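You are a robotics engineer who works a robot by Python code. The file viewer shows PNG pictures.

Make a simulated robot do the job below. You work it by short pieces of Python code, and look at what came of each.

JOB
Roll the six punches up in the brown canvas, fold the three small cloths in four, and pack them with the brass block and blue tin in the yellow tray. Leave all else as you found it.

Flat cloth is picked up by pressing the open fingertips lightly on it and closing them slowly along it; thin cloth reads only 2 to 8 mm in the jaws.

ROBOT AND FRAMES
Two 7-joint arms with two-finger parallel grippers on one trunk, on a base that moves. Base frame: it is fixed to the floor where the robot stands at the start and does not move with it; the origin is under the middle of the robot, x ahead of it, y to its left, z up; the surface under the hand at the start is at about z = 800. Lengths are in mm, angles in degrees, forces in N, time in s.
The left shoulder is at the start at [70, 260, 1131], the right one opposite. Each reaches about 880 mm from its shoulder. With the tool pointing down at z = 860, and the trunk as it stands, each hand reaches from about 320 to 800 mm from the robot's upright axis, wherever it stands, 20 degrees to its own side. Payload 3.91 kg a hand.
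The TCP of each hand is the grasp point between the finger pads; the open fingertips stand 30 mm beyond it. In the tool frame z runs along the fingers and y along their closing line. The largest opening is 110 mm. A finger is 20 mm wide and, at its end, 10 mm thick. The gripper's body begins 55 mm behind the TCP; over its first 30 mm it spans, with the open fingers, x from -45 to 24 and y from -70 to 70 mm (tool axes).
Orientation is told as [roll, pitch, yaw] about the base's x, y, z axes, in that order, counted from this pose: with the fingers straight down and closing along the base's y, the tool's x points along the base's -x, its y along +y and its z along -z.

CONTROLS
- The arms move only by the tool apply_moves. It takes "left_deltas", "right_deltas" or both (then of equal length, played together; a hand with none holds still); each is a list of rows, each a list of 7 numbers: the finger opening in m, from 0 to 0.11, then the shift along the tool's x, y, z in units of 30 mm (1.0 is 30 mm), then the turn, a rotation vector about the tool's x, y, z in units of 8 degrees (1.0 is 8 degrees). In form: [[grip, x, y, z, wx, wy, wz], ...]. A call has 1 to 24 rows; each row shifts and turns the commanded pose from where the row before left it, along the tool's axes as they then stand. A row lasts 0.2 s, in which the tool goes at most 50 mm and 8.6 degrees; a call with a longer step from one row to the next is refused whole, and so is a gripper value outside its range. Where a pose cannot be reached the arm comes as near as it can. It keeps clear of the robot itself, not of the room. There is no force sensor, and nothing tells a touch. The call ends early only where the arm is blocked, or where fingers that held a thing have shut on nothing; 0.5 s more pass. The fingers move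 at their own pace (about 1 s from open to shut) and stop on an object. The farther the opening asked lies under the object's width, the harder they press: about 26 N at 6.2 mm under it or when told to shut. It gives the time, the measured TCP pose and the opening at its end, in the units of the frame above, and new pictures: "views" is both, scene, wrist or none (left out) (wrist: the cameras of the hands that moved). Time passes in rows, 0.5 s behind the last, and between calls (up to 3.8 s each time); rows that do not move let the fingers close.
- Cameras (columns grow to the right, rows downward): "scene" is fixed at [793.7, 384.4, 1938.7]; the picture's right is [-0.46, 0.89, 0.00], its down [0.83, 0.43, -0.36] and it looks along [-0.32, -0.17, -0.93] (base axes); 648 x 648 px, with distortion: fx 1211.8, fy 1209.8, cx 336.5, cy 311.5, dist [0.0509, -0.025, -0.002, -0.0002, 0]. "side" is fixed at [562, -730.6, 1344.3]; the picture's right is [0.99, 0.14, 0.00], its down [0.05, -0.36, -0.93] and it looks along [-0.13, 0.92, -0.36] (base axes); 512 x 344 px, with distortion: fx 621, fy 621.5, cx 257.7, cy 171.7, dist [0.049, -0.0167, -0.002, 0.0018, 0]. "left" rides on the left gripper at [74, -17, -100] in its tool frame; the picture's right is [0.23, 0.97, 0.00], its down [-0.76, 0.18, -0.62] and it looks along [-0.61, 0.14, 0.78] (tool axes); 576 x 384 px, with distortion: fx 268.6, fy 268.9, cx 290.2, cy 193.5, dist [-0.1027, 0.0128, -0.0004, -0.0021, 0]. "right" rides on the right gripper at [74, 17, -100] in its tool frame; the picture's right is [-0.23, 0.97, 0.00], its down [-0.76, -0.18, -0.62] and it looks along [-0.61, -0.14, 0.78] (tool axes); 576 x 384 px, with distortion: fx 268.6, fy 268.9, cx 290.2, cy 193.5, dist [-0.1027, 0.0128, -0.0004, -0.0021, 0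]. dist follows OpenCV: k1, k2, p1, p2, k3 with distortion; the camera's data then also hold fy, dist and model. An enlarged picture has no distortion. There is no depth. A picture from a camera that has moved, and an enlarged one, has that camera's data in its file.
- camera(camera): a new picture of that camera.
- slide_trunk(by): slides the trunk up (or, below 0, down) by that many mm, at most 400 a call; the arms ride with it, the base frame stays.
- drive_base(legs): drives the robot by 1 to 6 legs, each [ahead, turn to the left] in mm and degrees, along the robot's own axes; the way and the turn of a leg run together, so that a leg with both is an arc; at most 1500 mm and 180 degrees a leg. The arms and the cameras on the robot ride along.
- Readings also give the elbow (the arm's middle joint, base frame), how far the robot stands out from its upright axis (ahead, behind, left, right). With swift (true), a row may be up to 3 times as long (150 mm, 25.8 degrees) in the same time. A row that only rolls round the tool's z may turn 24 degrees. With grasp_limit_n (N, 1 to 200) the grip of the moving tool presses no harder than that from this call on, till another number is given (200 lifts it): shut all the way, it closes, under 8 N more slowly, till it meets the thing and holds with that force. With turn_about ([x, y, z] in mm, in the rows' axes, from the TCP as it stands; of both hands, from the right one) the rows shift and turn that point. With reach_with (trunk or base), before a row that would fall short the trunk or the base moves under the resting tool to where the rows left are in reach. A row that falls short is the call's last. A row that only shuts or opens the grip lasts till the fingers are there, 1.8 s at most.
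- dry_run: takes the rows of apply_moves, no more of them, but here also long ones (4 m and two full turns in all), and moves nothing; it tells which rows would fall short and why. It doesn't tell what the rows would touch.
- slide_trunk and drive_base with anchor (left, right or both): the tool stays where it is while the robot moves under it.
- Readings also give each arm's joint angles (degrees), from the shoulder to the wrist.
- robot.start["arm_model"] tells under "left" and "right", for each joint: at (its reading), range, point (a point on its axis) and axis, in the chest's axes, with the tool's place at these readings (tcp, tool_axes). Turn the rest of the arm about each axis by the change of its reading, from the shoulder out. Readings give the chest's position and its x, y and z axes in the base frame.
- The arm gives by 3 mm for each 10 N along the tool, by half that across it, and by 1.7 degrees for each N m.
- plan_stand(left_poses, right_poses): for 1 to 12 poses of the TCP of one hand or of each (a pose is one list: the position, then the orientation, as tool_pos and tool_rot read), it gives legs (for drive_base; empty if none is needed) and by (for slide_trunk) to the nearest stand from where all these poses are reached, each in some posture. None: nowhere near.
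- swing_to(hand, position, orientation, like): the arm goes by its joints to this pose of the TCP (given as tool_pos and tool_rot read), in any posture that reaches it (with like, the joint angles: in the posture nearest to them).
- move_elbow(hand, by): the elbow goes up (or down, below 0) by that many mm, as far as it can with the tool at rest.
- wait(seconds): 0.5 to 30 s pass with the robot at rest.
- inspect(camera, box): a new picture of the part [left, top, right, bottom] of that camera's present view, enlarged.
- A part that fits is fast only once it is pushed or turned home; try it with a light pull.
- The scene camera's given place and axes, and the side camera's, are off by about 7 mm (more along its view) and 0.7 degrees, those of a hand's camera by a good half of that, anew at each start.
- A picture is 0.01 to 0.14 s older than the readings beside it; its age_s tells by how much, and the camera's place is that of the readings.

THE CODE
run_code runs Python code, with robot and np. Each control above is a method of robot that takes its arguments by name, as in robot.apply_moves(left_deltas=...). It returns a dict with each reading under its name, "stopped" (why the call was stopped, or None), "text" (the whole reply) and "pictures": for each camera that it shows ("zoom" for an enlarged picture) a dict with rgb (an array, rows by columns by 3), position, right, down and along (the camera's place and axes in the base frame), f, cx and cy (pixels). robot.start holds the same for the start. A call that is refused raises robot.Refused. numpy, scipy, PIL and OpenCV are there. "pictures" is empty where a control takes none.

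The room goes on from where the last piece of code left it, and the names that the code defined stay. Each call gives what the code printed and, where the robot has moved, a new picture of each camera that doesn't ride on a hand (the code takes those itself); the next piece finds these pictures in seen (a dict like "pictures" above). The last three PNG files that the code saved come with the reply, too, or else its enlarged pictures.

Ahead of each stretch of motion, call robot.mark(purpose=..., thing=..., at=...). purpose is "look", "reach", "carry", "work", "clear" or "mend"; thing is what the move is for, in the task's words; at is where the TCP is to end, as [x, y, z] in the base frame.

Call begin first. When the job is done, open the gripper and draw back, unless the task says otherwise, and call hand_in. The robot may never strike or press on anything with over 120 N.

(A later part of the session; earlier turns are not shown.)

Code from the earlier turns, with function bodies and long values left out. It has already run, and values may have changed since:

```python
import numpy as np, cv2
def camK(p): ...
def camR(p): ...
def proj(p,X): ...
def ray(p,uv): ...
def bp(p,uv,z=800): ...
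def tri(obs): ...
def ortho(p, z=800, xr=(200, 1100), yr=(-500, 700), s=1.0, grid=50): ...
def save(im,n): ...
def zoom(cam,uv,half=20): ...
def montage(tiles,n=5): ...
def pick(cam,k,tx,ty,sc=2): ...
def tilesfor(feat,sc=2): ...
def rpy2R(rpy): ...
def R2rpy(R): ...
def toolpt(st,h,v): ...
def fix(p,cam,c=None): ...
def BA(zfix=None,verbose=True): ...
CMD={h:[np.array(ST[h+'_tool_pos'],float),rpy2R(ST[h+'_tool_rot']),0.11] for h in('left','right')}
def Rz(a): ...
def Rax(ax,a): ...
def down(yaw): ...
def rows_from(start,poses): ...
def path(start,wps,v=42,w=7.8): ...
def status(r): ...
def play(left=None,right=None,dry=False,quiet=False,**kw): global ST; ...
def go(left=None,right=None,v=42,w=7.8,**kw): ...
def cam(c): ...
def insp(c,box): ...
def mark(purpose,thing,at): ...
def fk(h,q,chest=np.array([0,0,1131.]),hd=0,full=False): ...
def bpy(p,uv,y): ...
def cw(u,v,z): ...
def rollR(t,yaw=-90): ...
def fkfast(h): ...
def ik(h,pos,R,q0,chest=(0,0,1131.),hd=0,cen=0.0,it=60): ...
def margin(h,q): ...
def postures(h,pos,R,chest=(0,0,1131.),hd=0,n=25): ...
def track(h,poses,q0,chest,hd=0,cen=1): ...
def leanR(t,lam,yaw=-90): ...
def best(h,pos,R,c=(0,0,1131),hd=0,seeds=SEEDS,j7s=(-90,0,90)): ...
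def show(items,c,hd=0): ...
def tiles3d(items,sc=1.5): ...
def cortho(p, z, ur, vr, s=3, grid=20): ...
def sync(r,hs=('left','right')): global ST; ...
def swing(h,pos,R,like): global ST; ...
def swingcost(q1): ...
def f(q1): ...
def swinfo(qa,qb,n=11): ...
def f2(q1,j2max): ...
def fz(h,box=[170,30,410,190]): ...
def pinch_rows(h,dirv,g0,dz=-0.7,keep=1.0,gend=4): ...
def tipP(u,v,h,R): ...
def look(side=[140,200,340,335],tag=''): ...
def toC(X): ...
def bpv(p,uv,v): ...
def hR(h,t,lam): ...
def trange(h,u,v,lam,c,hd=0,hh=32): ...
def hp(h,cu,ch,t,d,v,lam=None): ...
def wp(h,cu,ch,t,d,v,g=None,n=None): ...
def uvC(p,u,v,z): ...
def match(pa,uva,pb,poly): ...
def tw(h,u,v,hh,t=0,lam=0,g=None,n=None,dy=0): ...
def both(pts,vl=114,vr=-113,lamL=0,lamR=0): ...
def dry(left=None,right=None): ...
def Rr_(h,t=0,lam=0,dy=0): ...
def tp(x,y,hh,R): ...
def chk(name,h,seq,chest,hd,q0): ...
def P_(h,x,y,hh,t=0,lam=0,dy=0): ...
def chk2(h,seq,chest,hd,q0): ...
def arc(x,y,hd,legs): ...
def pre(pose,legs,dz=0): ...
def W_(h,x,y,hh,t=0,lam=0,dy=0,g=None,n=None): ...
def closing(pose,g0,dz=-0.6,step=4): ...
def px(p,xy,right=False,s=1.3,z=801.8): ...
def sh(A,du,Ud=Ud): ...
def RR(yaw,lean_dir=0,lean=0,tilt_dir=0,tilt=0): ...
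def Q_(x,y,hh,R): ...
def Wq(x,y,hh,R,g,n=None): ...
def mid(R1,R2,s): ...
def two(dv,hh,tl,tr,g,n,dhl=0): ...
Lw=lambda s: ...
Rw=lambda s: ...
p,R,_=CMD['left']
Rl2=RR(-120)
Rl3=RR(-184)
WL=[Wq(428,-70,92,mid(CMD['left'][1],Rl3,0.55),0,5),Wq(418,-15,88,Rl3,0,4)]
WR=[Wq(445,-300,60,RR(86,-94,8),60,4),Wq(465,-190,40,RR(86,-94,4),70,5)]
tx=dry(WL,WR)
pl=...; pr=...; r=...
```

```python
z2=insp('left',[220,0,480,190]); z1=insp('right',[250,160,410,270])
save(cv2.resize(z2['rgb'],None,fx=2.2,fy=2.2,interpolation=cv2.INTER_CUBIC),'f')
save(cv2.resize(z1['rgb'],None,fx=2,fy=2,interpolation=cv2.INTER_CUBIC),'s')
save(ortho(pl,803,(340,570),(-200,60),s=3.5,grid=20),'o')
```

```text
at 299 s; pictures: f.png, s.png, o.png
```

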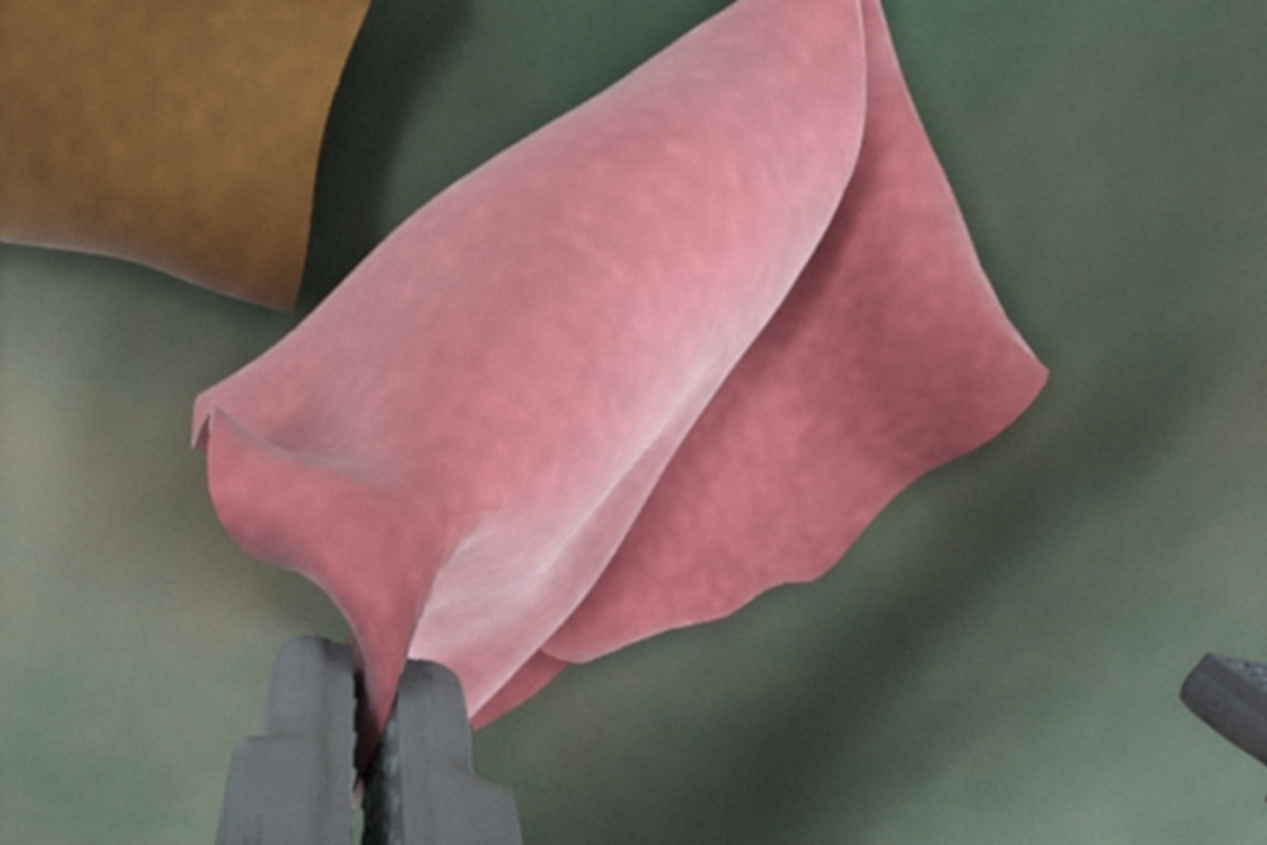

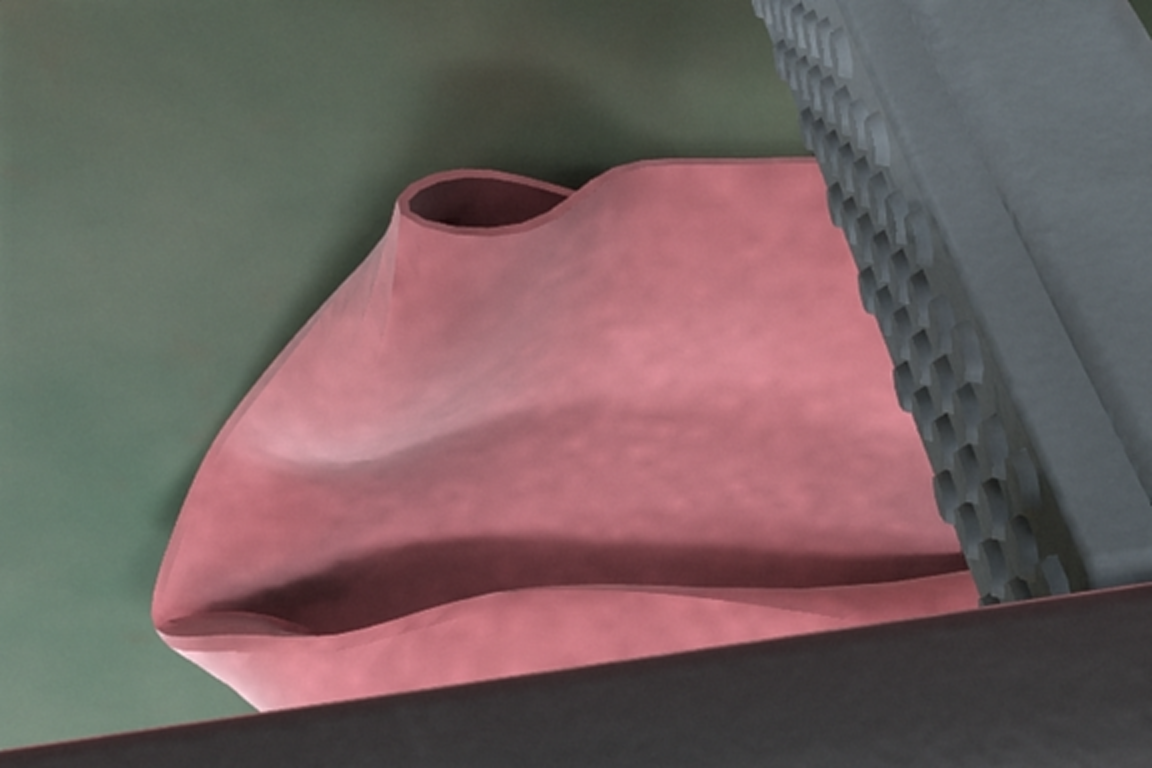

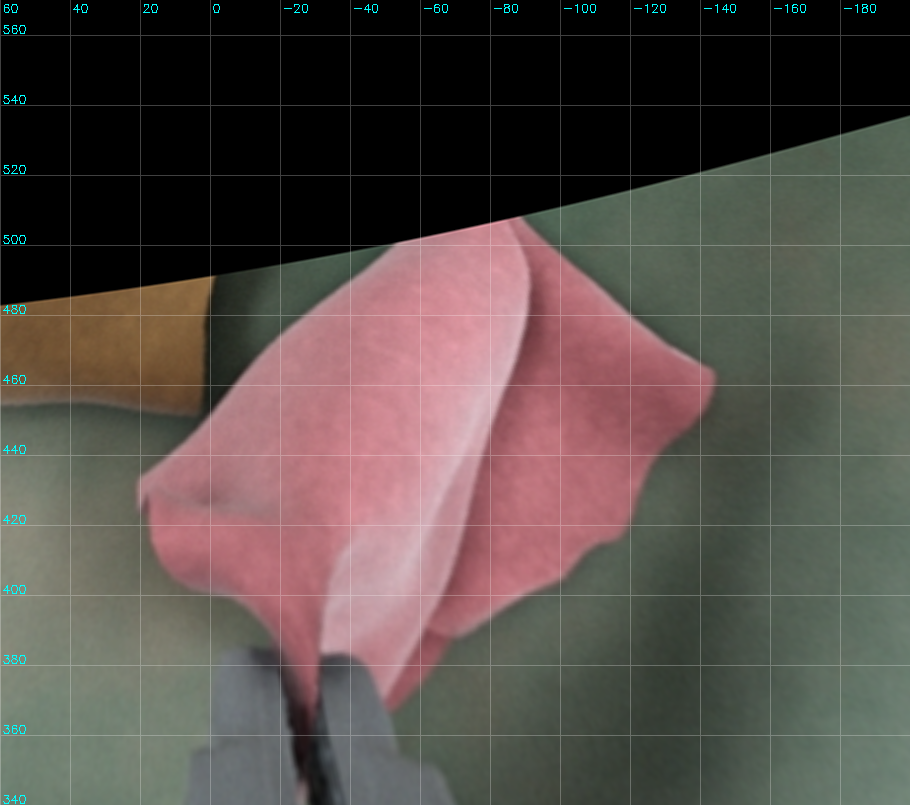

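```python
Rb=RR(127,-53,12)
WR=[Wq(480,-125,32,mid(CMD['right'][1],Rb,0.8),48,5),Wq(477,-103,18,Rb,44,2)]
tx=dry(None,WR); print(tx)
if 'every row' in tx:
    mark('mend','pink cloth',WR[-1][0])
    r=go(right=WR)
    pl=cam('left'); pr=cam('right')
    save(cv2.resize(np.hstack([pl['rgb'],pr['rgb']]),None,fx=1.3,fy=1.3,interpolation=cv2.INTER_CUBIC),'lr')
    save(ortho(pr,805,(340,570),(-200,60),s=3.5,grid=20),'o')
```

```text
every row is in reach
left [418.3, -15.0, 918.3] [0.1, -0.1, 175.9] gap 4.4 err [ 0.3  0.  -1. ] q [97.6, 3.4, -115.9, 133.3, -65.7, -11.3, 53.5]
right [480.5, -107.5, 848.5] [-0.2, -11.9, 127.1] gap 43.9 err [-0.3  0.5 -0.1] q [85.2, -1.3, -113.0, 92.3, -60.5, 4.0, 34.3]
t 301.1 stopped None chest [89.2, 26.7, 1246.7]
at 301 s; pictures: scene, side, lr.png, o.png
```

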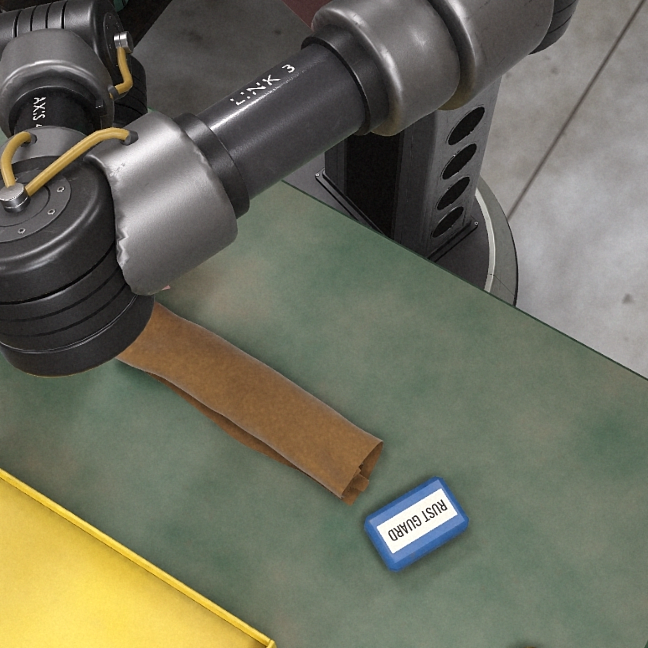

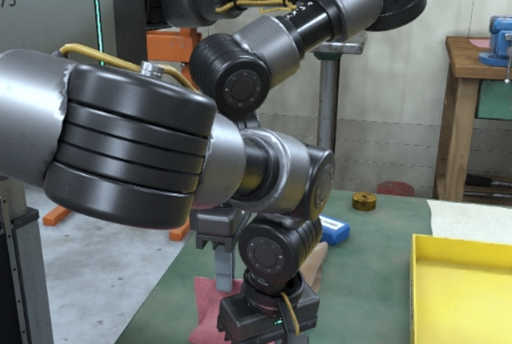

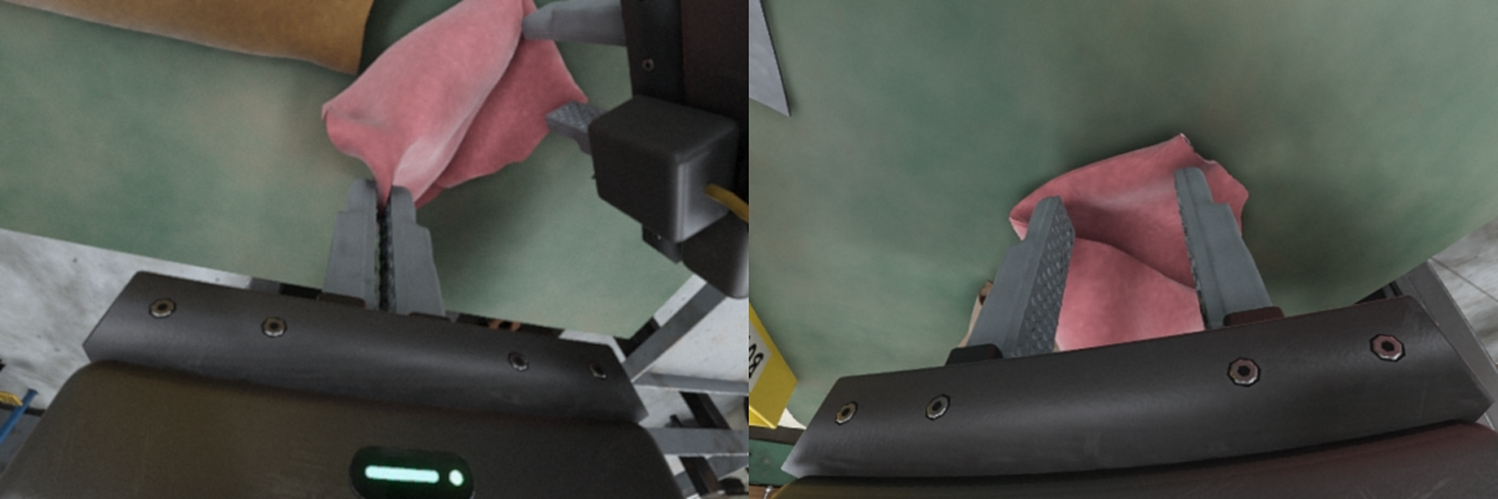

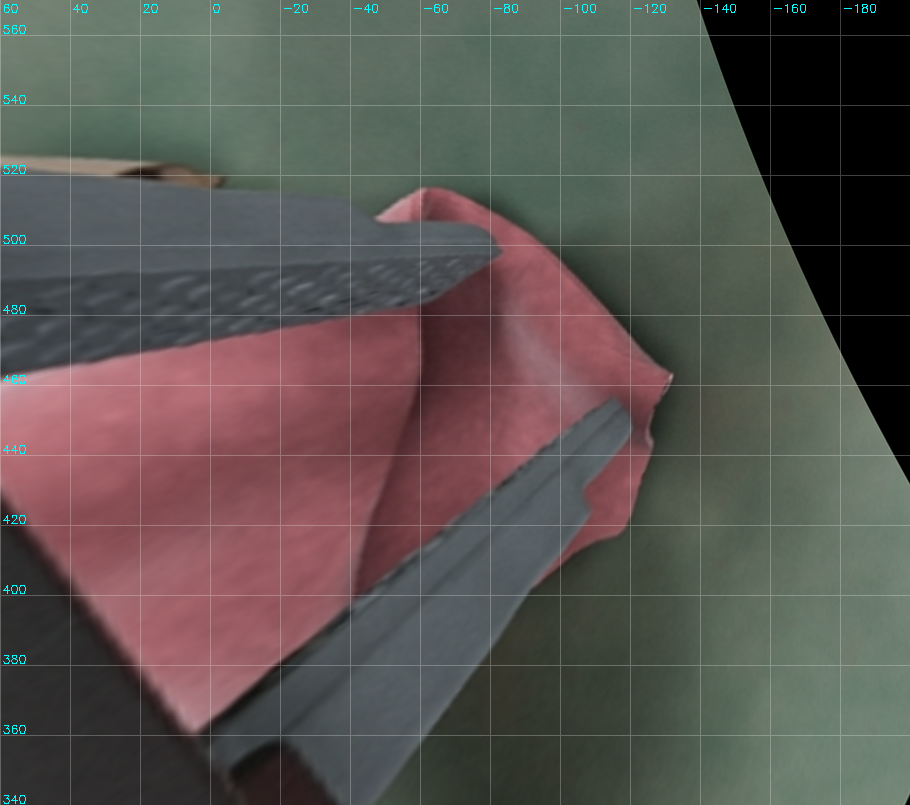

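```python
Rr=path(CMD['right'],[Wq(478,-105,0.6,Rb,44,3)]); Rr+=closing(Rr[-1],44)
mark('mend','pink cloth',Rr[-1][0])
r=play(None,Rr)
if r['right_finger_gap']>1.5:
    Rc=RR(176,-4,12)
    WR=[Wq(484,-125,22,mid(Rb,Rc,0.2),0,2),Wq(505,-220,28,mid(Rb,Rc,0.7),0,4),Wq(515,-275,20,Rc,0,3)]
    WL=[Wq(418,-15,88,Rl3,0,3),Wq(414,-55,50,Rl3,0,6)]
    tx=dry(WL,WR); print(tx)
    if 'every row' in tx:
        mark('mend','pink cloth',WR[-1][0])
        r=go(left=WL,right=WR)
pl=cam('left'); pr=cam('right')
save(cv2.resize(np.hstack([pl['rgb'],pr['rgb']]),None,fx=1.3,fy=1.3,interpolation=cv2.INTER_CUBIC),'lr')
save(np.vstack([ortho(pl,805,(340,570),(-340,20),s=2.5,grid=20),ortho(pr,805,(340,570),(-340,20),s=2.5,grid=20)]),'o')
```

```text
left [417.6, -15.1, 918.6] [0.1, -0.1, 175.9] gap 4.4 err [-0.4 -0.1 -0.7] q [97.6, 3.4, -115.9, 133.3, -65.7, -11.3, 53.4]
right [481.7, -109.6, 833.6] [0.3, -12.0, 126.9] gap 3.7 err [-0.1  0.4  3. ] q [84.2, -2.0, -115.0, 89.9, -58.9, 4.5, 33.1]
t 310.6 stopped None chest [88.1, 26.6, 1246.9]
every row is in reach
!! time: 313.3
left_tool_pos: [417.3, -64.6, 881.1]
left_tool_rot: [2.3, 0.8, 175.5]
left_finger_gap: 5.4
left_joint angles: [92.0, -1.3, -117.2, 122.5, -64.5, -14.8, 47.6]
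left_elbow: [588.0, 67.0, 1248.0]
right_tool_pos: [519.0, -264.2, 851.4]
right_tool_rot: [-2.0, -13.1, 176.2]
right_finger_gap: 4.1
right_joint angles: [91.7, 4.6, -126.1, 79.3, -60.1, 20.1, -32.5]
right_elbow: [407.0, -388.0, 1241.0]
left joints allow a turn about the tool's z of: [220.0, -120.0]
right joints allow a turn about the tool's z of: [210.0, -150.0]
trunk travel left (down, up): [-757.0, 183.0]
robot x, y, heading: [88.8, 30.4, -21.8]
stands out: [630.0, 280.0, 330.0, 340.0]
chest position: [89.1, 26.2, 1248.5]
chest axes: [[0.9279, -0.3729, -0.0004], [0.3729, 0.9279, 0.0002], [0.0003, -0.0003, 1.0]]
Traceback (most recent call last):
  File "code144", line 11, in <module>
    r=go(left=WL,right=WR)
  File "code7", line 60, in go
    return play(path(CMD['left'],left,v,w) if left else None,path(CMD['right'],right,v,w) if right else None,**kw)
  File "code7", line 56, in play
    raise Exception('stopped/short')
Exception: stopped/short
at 313 s; pictures: scene, side
```

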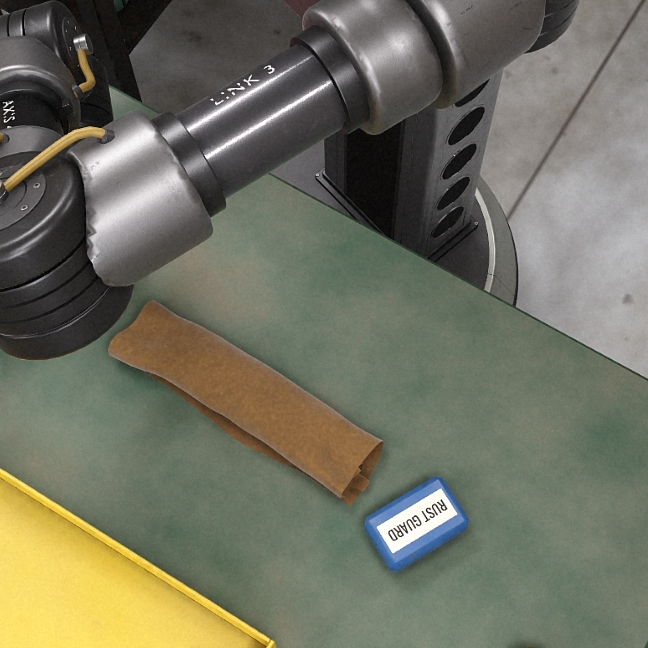

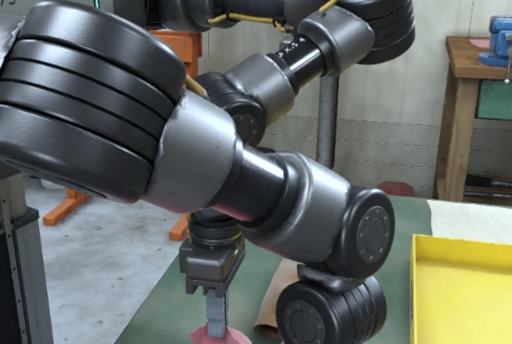

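```python
CMD['left']=list(Wq(414,-55,50,Rl3,0)); CMD['right']=list(Wq(515,-275,20,Rc,0))
pl0=cam('left'); pr0=cam('right')
mark('mend','pink cloth',Wq(418,-75,35,Rl3,0)[0])
r=go(left=[Wq(418,-75,35,Rl3,0,2)],right=[Wq(512,-262,16,Rc,0,2)])
pl=cam('left'); pr=cam('right')
save(cv2.resize(np.vstack([np.hstack([pl0['rgb'],pr0['rgb']]),np.hstack([pl['rgb'],pr['rgb']])]),None,fx=1.3,fy=1.3,interpolation=cv2.INTER_CUBIC),'lr')
```

```text
left [419.1, -77.3, 865.6] [0.7, 0.1, 175.6] gap 4.4 err [ 1.1 -2.3 -0.7] q [90.1, -3.0, -117.9, 117.0, -64.3, -12.7, 44.7]
right [517.5, -260.0, 847.2] [-0.4, -12.3, 176.1] gap 2.7 err [-0.7  2.4  0.6] q [91.3, 3.7, -126.2, 79.8, -60.6, 18.1, -31.3]
t 314.1 stopped None chest [88.7, 26.5, 1248.5]
at 314 s; pictures: scene, side, lr.png
```

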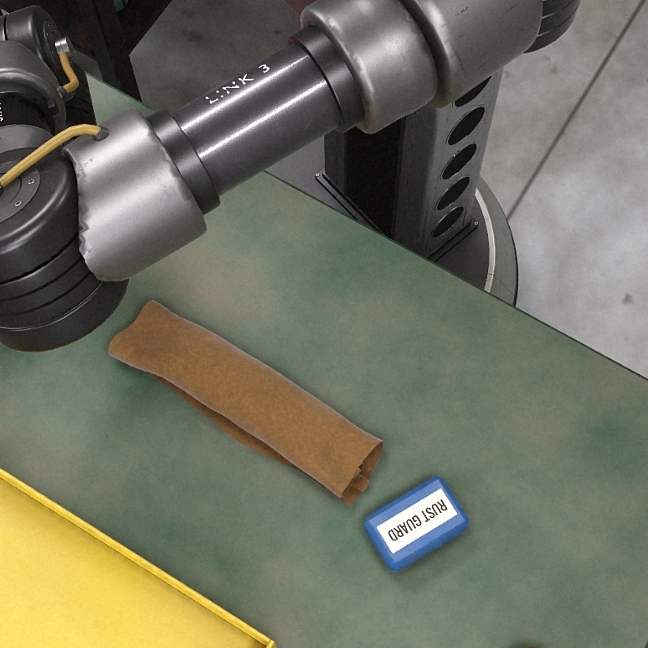

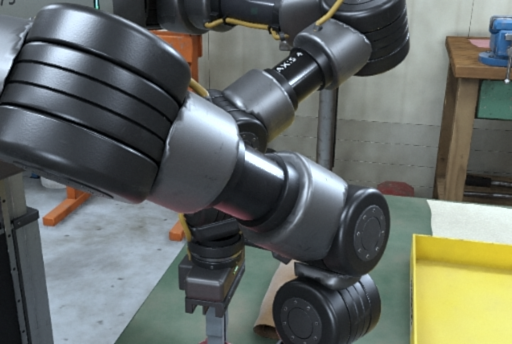

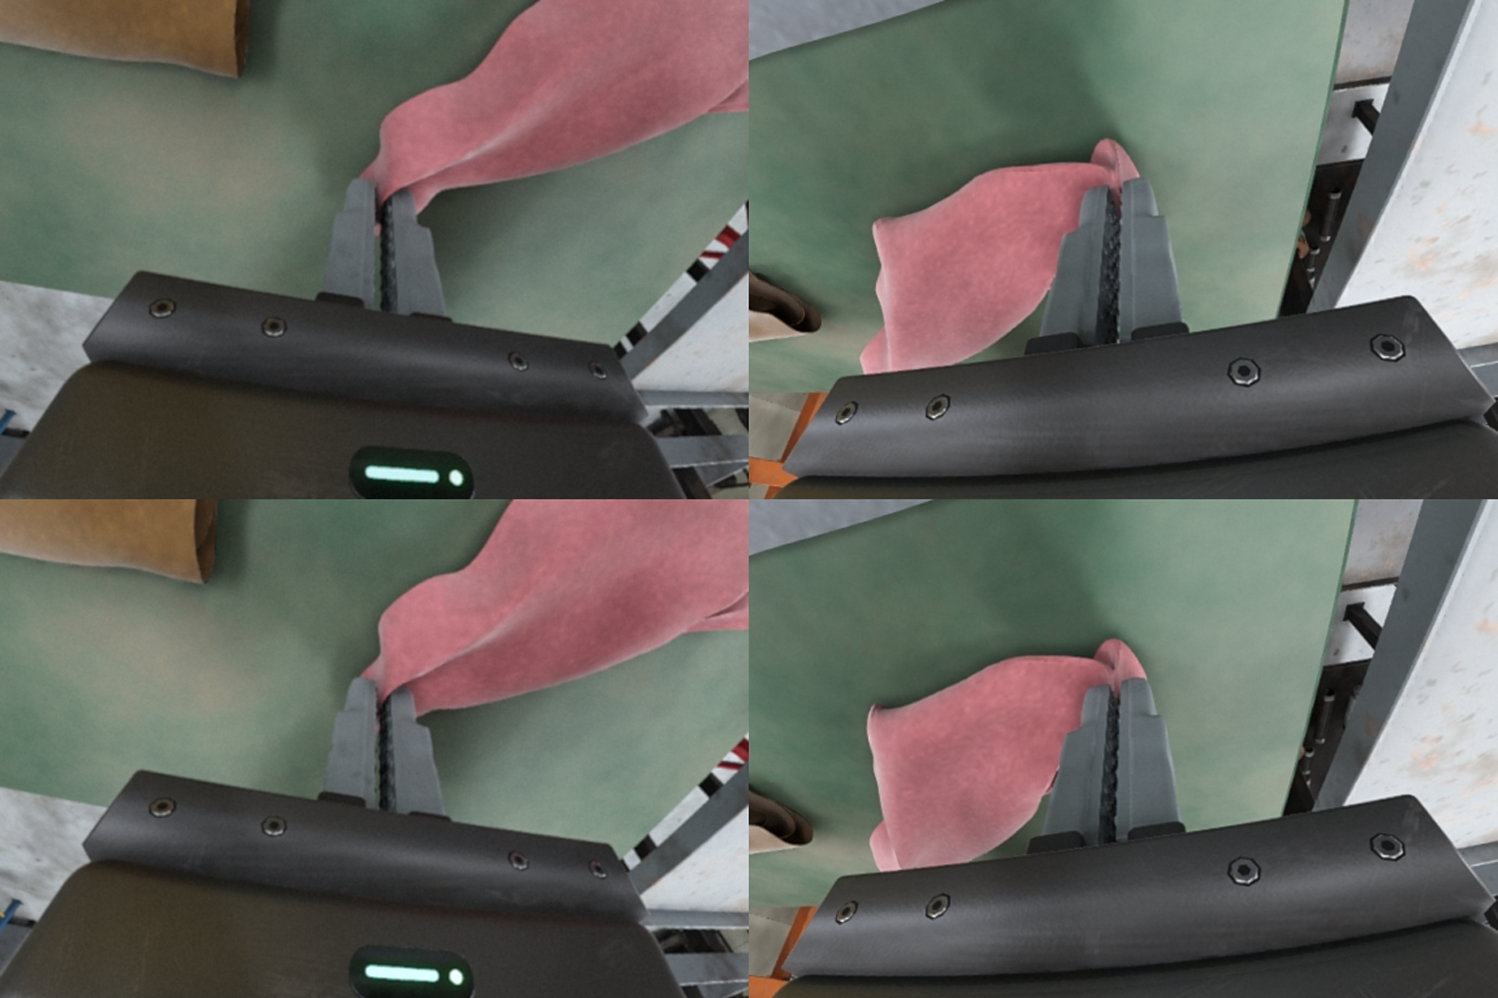

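```python
WL=[Wq(420,-86,10,Rl3,0,2),Wq(420,-86,12,Rl3,36,2),Wq(425,-88,45,Rl3,40,2),Wq(470,-95,75,RR(176,-4,10),44,3)]
WR=[Wq(512,-262,8,Rc,0,2)]
mark('mend','pink cloth',WL[-1][0])
r=go(left=WL,right=WR)
pl=cam('left'); pr=cam('right')
save(cv2.resize(np.hstack([pl['rgb'],pr['rgb']]),None,fx=1.3,fy=1.3,interpolation=cv2.INTER_CUBIC),'lr')
save(np.vstack([ortho(pl,805,(340,570),(-340,20),s=2.5,grid=20),ortho(pr,805,(340,570),(-340,20),s=2.5,grid=20)]),'o')
```

```text
left [475.4, -95.6, 905.6] [0.2, -10.4, 175.7] gap 44.5 err [ 0.2 -0.2 -0.2] q [94.4, 4.6, -113.6, 105.8, -61.5, 7.2, 27.8]
right [518.8, -262.5, 840.0] [0.2, -12.1, 176.0] gap 2.4 err [ 0.6 -0.1  1.4] q [90.8, 3.4, -126.7, 78.9, -60.5, 17.7, -31.7]
t 316.6 stopped None chest [89.2, 26.9, 1246.9]
at 317 s; pictures: scene, side, lr.png, o.png
```

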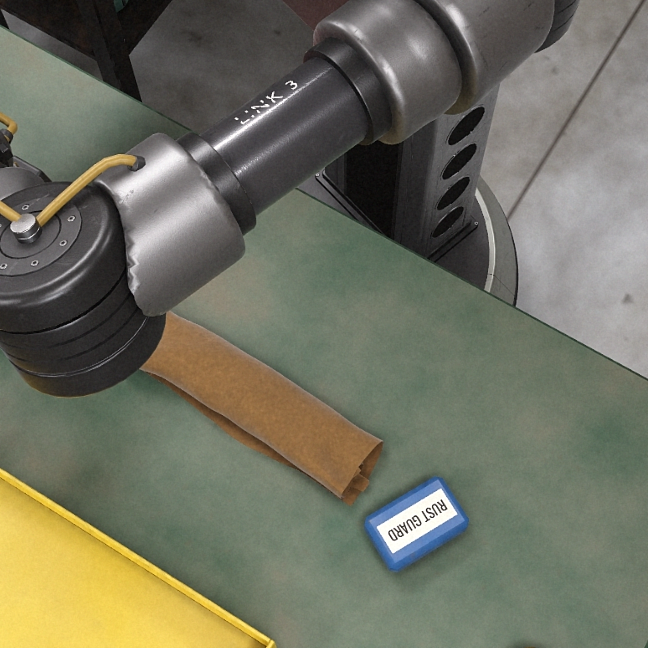

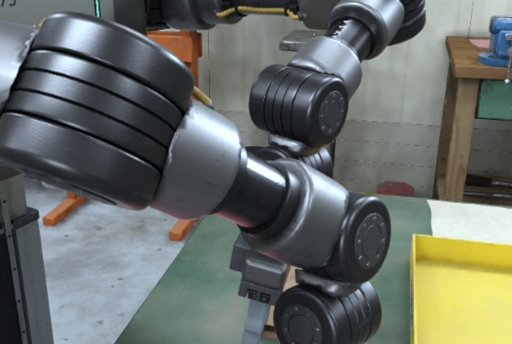

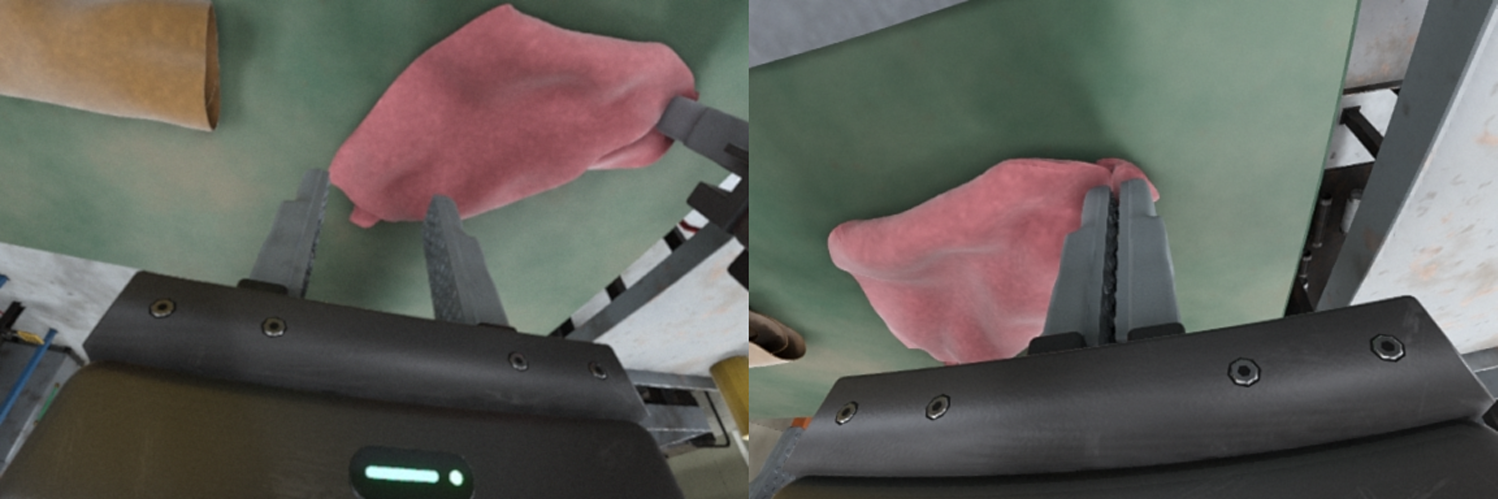

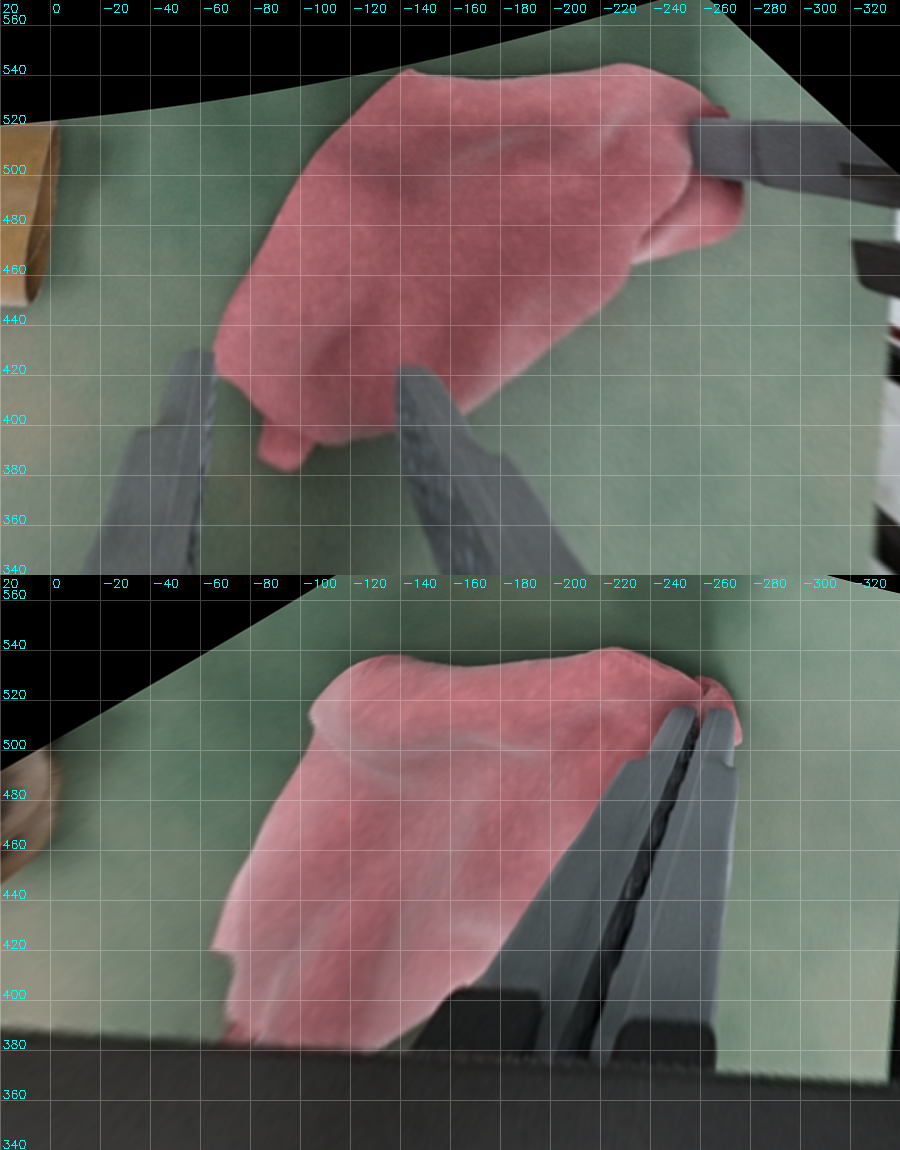

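```python
Rv=RR(176)
Rlk=RR(-94,86,25)
WR=[Wq(512,-258,60,mid(Rc,Rv,0.4),0,2),Wq(500,-235,290,Rv,0,8)]
WL=[Wq(480,-40,100,mid(CMD['left'][1],Rlk,0.4),50,5),Wq(490,-50,110,Rlk,50,7)]
tx=dry(WL,WR); print(tx)
if 'every row' in tx:
    mark('mend','pink cloth',WR[-1][0])
    r=go(left=WL,right=WR)
    pl=cam('left'); pr=cam('right')
    save(cv2.resize(np.hstack([pl['rgb'],pr['rgb']]),None,fx=1.3,fy=1.3,interpolation=cv2.INTER_CUBIC),'lr')
```

```text
every row is in reach
left [491.0, -37.2, 937.8] [-0.2, -24.9, -94.0] gap 48.3 err [ 0.1  0.2 -0.7] q [89.5, 29.7, -106.5, 131.3, -53.9, -21.8, 111.5]
right [498.8, -234.0, 1121.7] [0.2, 0.1, 175.9] gap 2.4 err [-1.2  1.   0.4] q [122.1, 12.3, -108.7, 106.6, -70.1, 26.6, -14.1]
t 319.5 stopped None chest [88.5, 26.8, 1246.6]
at 320 s; pictures: scene, side, lr.png
```

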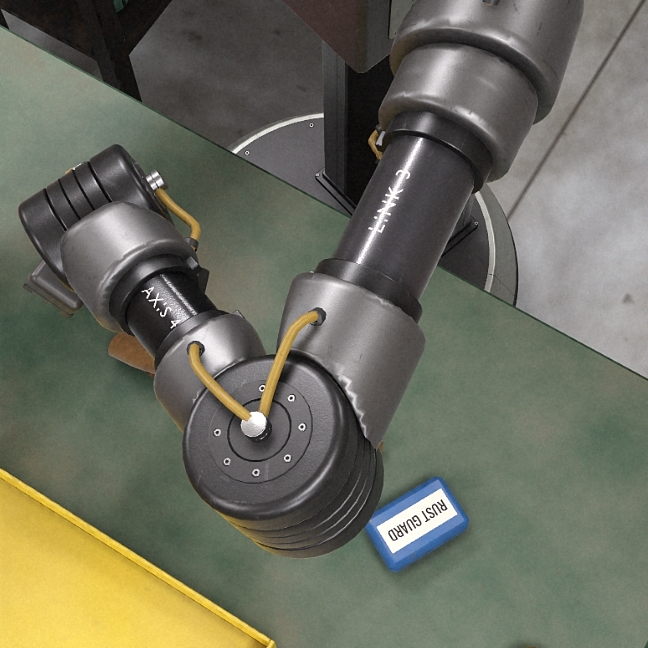

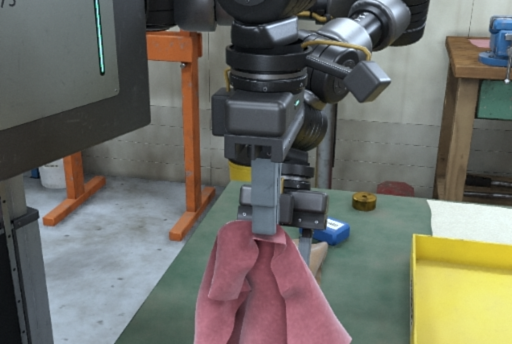

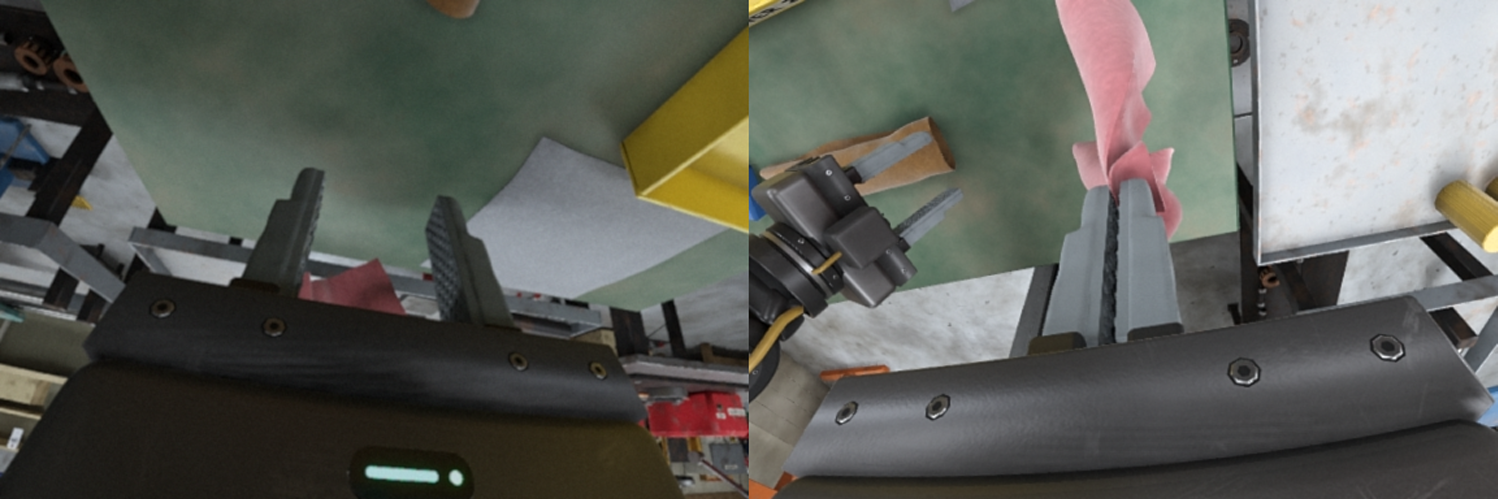

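```python
zs=insp('side',[170,205,380,344]); zl=insp('left',[200,160,350,260]); zr=insp('right',[200,0,380,200])
save(cv2.resize(zs['rgb'],None,fx=2.2,fy=2.2,interpolation=cv2.INTER_CUBIC),'s')
save(cv2.resize(zl['rgb'],None,fx=1.8,fy=1.8,interpolation=cv2.INTER_CUBIC),'f')
save(cv2.resize(zr['rgb'],None,fx=1.8,fy=1.8,interpolation=cv2.INTER_CUBIC),'o')
```

```text
at 322 s; pictures: s.png, f.png, o.png
```

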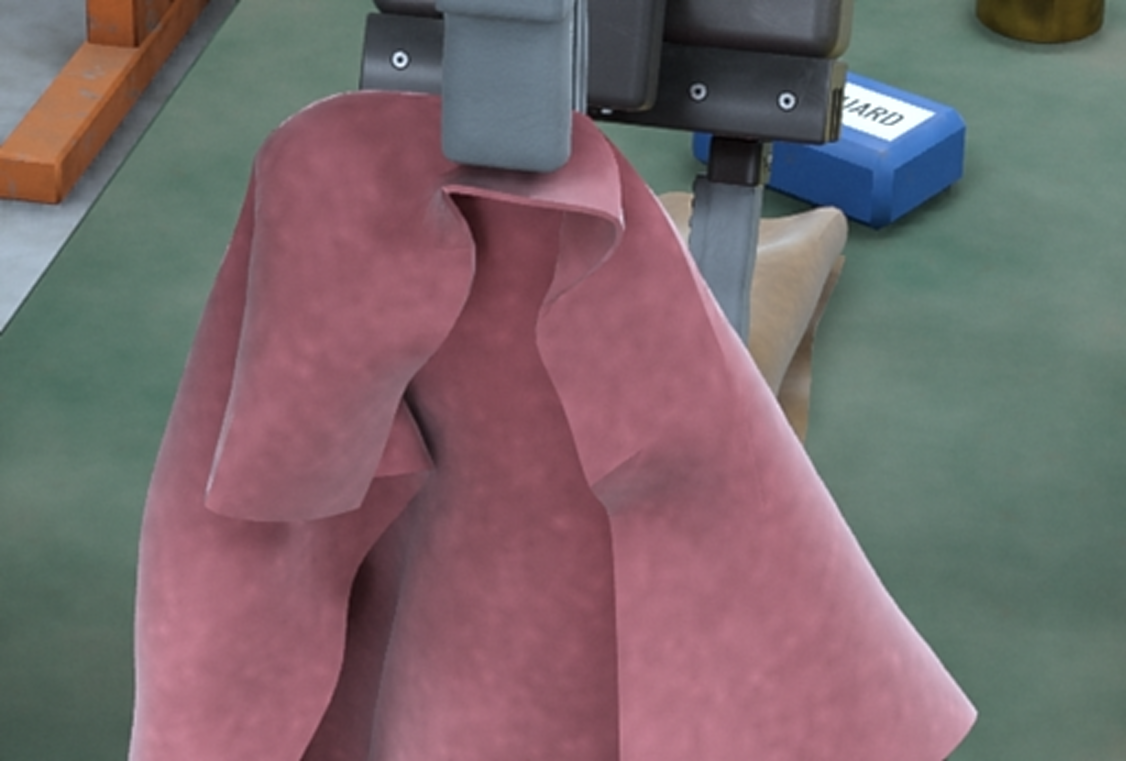

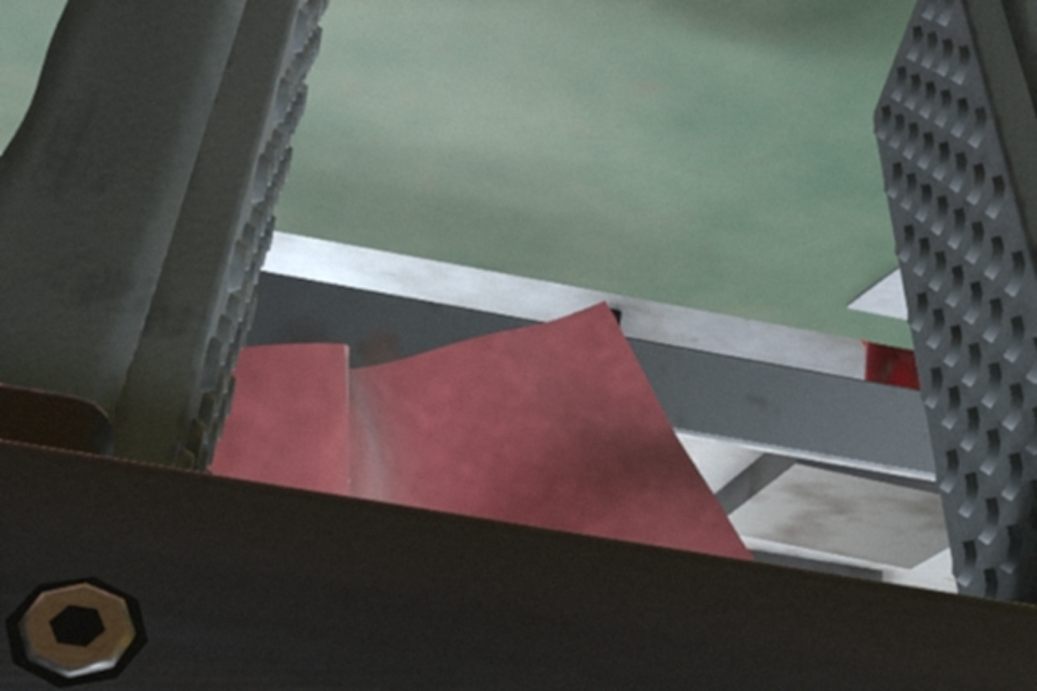

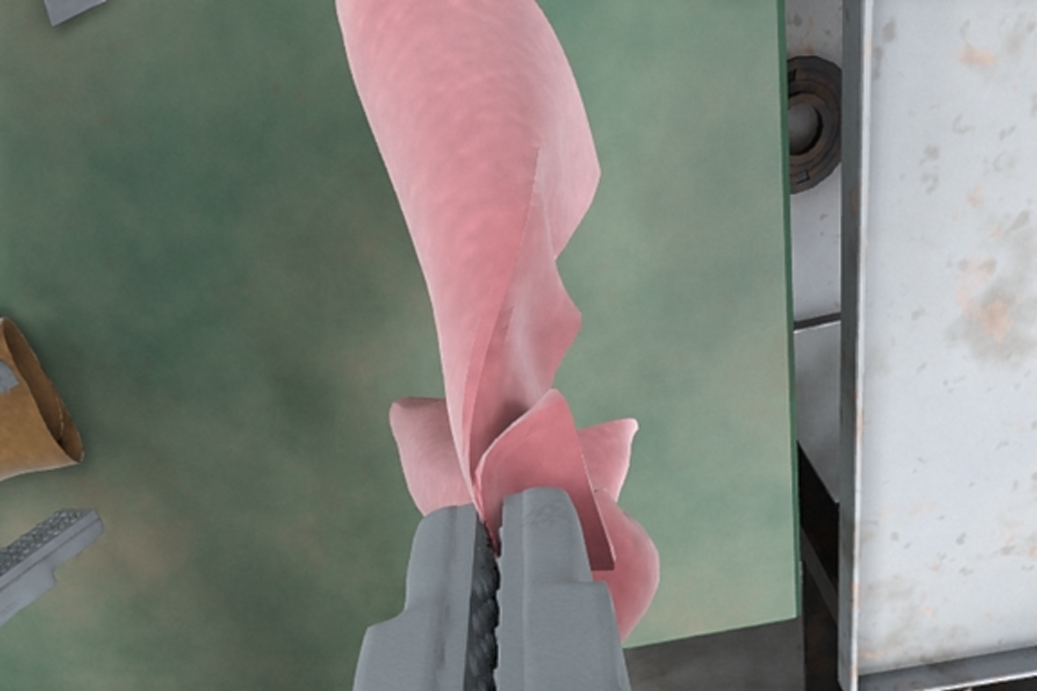

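```python
ps=cam('side')
for c in ((1073,146),(1173,149),(1143,141)):
    print(c,tri([(pl,(376/1.3,258/1.3)),(pr,(c[0]/1.3-576,c[1]/1.3))]))
    print('   2nd',tri([(zl,(348/1.8,345/1.8)),(pr,(c[0]/1.3-576,c[1]/1.3))]))
print('lip corner',tri([(zs,(445/2.2,190/2.2)),(zr,(612/1.8,570/1.8))]))
print('lip2',tri([(zs,(622/2.2,220/2.2)),(zr,(555/1.8,390/1.8))]))
print('kink',tri([(zs,(595/2.2,490/2.2)),(zr,(580/1.8,318/1.8))]), tri([(zs,(595/2.2,490/2.2)),(zr,(555/1.8,262/1.8))]))
def bpy(p,uv,y):
    A=bp(p,uv,0); o=np.array(p['position']); return o+(A-o)*(y-o[1])/(A[1]-o[1])
for uv in ((977,715),(205,505),(360,510),(435,470),(595,490),(620,760)): print(uv,bpy(zs,(uv[0]/2.2,uv[1]/2.2),-245).round())
```

```text
(1073, 146) (array([ 481.095777  , -165.96869407,  888.9483791 ]), [np.float64(21.5), np.float64(21.5)])
   2nd (array([ 463.12356606, -171.45459356,  898.31551502]), [np.float64(1.0), np.float64(1.0)])
(1173, 149) (array([ 466.12906769, -248.58222718,  864.70705758]), [np.float64(46.9), np.float64(46.9)])
   2nd (array([ 440.39221903, -258.93681559,  870.38181271]), [np.float64(19.4), np.float64(19.4)])
(1143, 141) (array([ 473.10532629, -225.76866431,  868.05538267]), [np.float64(36.1), np.float64(36.1)])
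   2nd (array([ 450.02729285, -233.51689567,  876.43529052]), [np.float64(10.5), np.float64(10.5)])
lip corner (array([ 489.77637586, -250.09790088, 1091.37341159]), [np.float64(1.2), np.float64(1.2)])
lip2 (array([ 519.33874728, -248.85431   , 1087.110731  ]), [np.float64(0.5), np.float64(0.5)])
kink (array([ 515.23491755, -253.8891827 , 1039.22899459]), [np.float64(1.9), np.float64(1.9)]) (array([ 520.16025609, -251.45966232, 1036.06850111]), [np.float64(3.5), np.float64(3.5)])
(977, 715) [ 583. -245.  995.]
(205, 505) [ 448. -245. 1023.]
(360, 510) [ 476. -245. 1025.]
(435, 470) [ 489. -245. 1034.]
(595, 490) [ 516. -245. 1033.]
(620, 760) [ 522. -245.  978.]
at 322 s; pictures: none, as the robot has not moved
```

```python
Rlk=RR(-94,86,50)
WR=[Wq(490,-150,330,RR(150),0,6)]
WL=[Wq(490,10,150,Rlk,50,6)]
tx=dry(WL,WR); print(tx)
if 'every row' in tx:
    mark('look','pink cloth',WR[-1][0])
    r=go(left=WL,right=WR)
    r=robot.wait(seconds=1)
    pl=cam('left'); pr=cam('right')
    save(cv2.resize(np.hstack([pl['rgb'],pr['rgb']]),None,fx=1.3,fy=1.3,interpolation=cv2.INTER_CUBIC),'lr')
    zs=insp('side',[150,150,400,344]); save(cv2.resize(zs['rgb'],None,fx=2.4,fy=2.4,interpolation=cv2.INTER_CUBIC),'s')
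```

```text
every row is in reach
left [492.5, 33.3, 969.5] [-0.4, -50.0, -93.9] gap 48.3 err [ 0.9  0.4 -1.1] q [73.2, 61.8, -98.8, 139.8, -27.2, -17.6, 74.7]
right [490.2, -148.7, 1161.7] [0.0, -0.2, 149.8] gap 2.4 err [0.2 1.3 0.4] q [126.3, 3.2, -102.4, 104.2, -70.4, 32.8, 21.0]
t 324.0 stopped None chest [89.1, 27.0, 1246.0]
at 327 s; pictures: scene, side, lr.png, s.png
```

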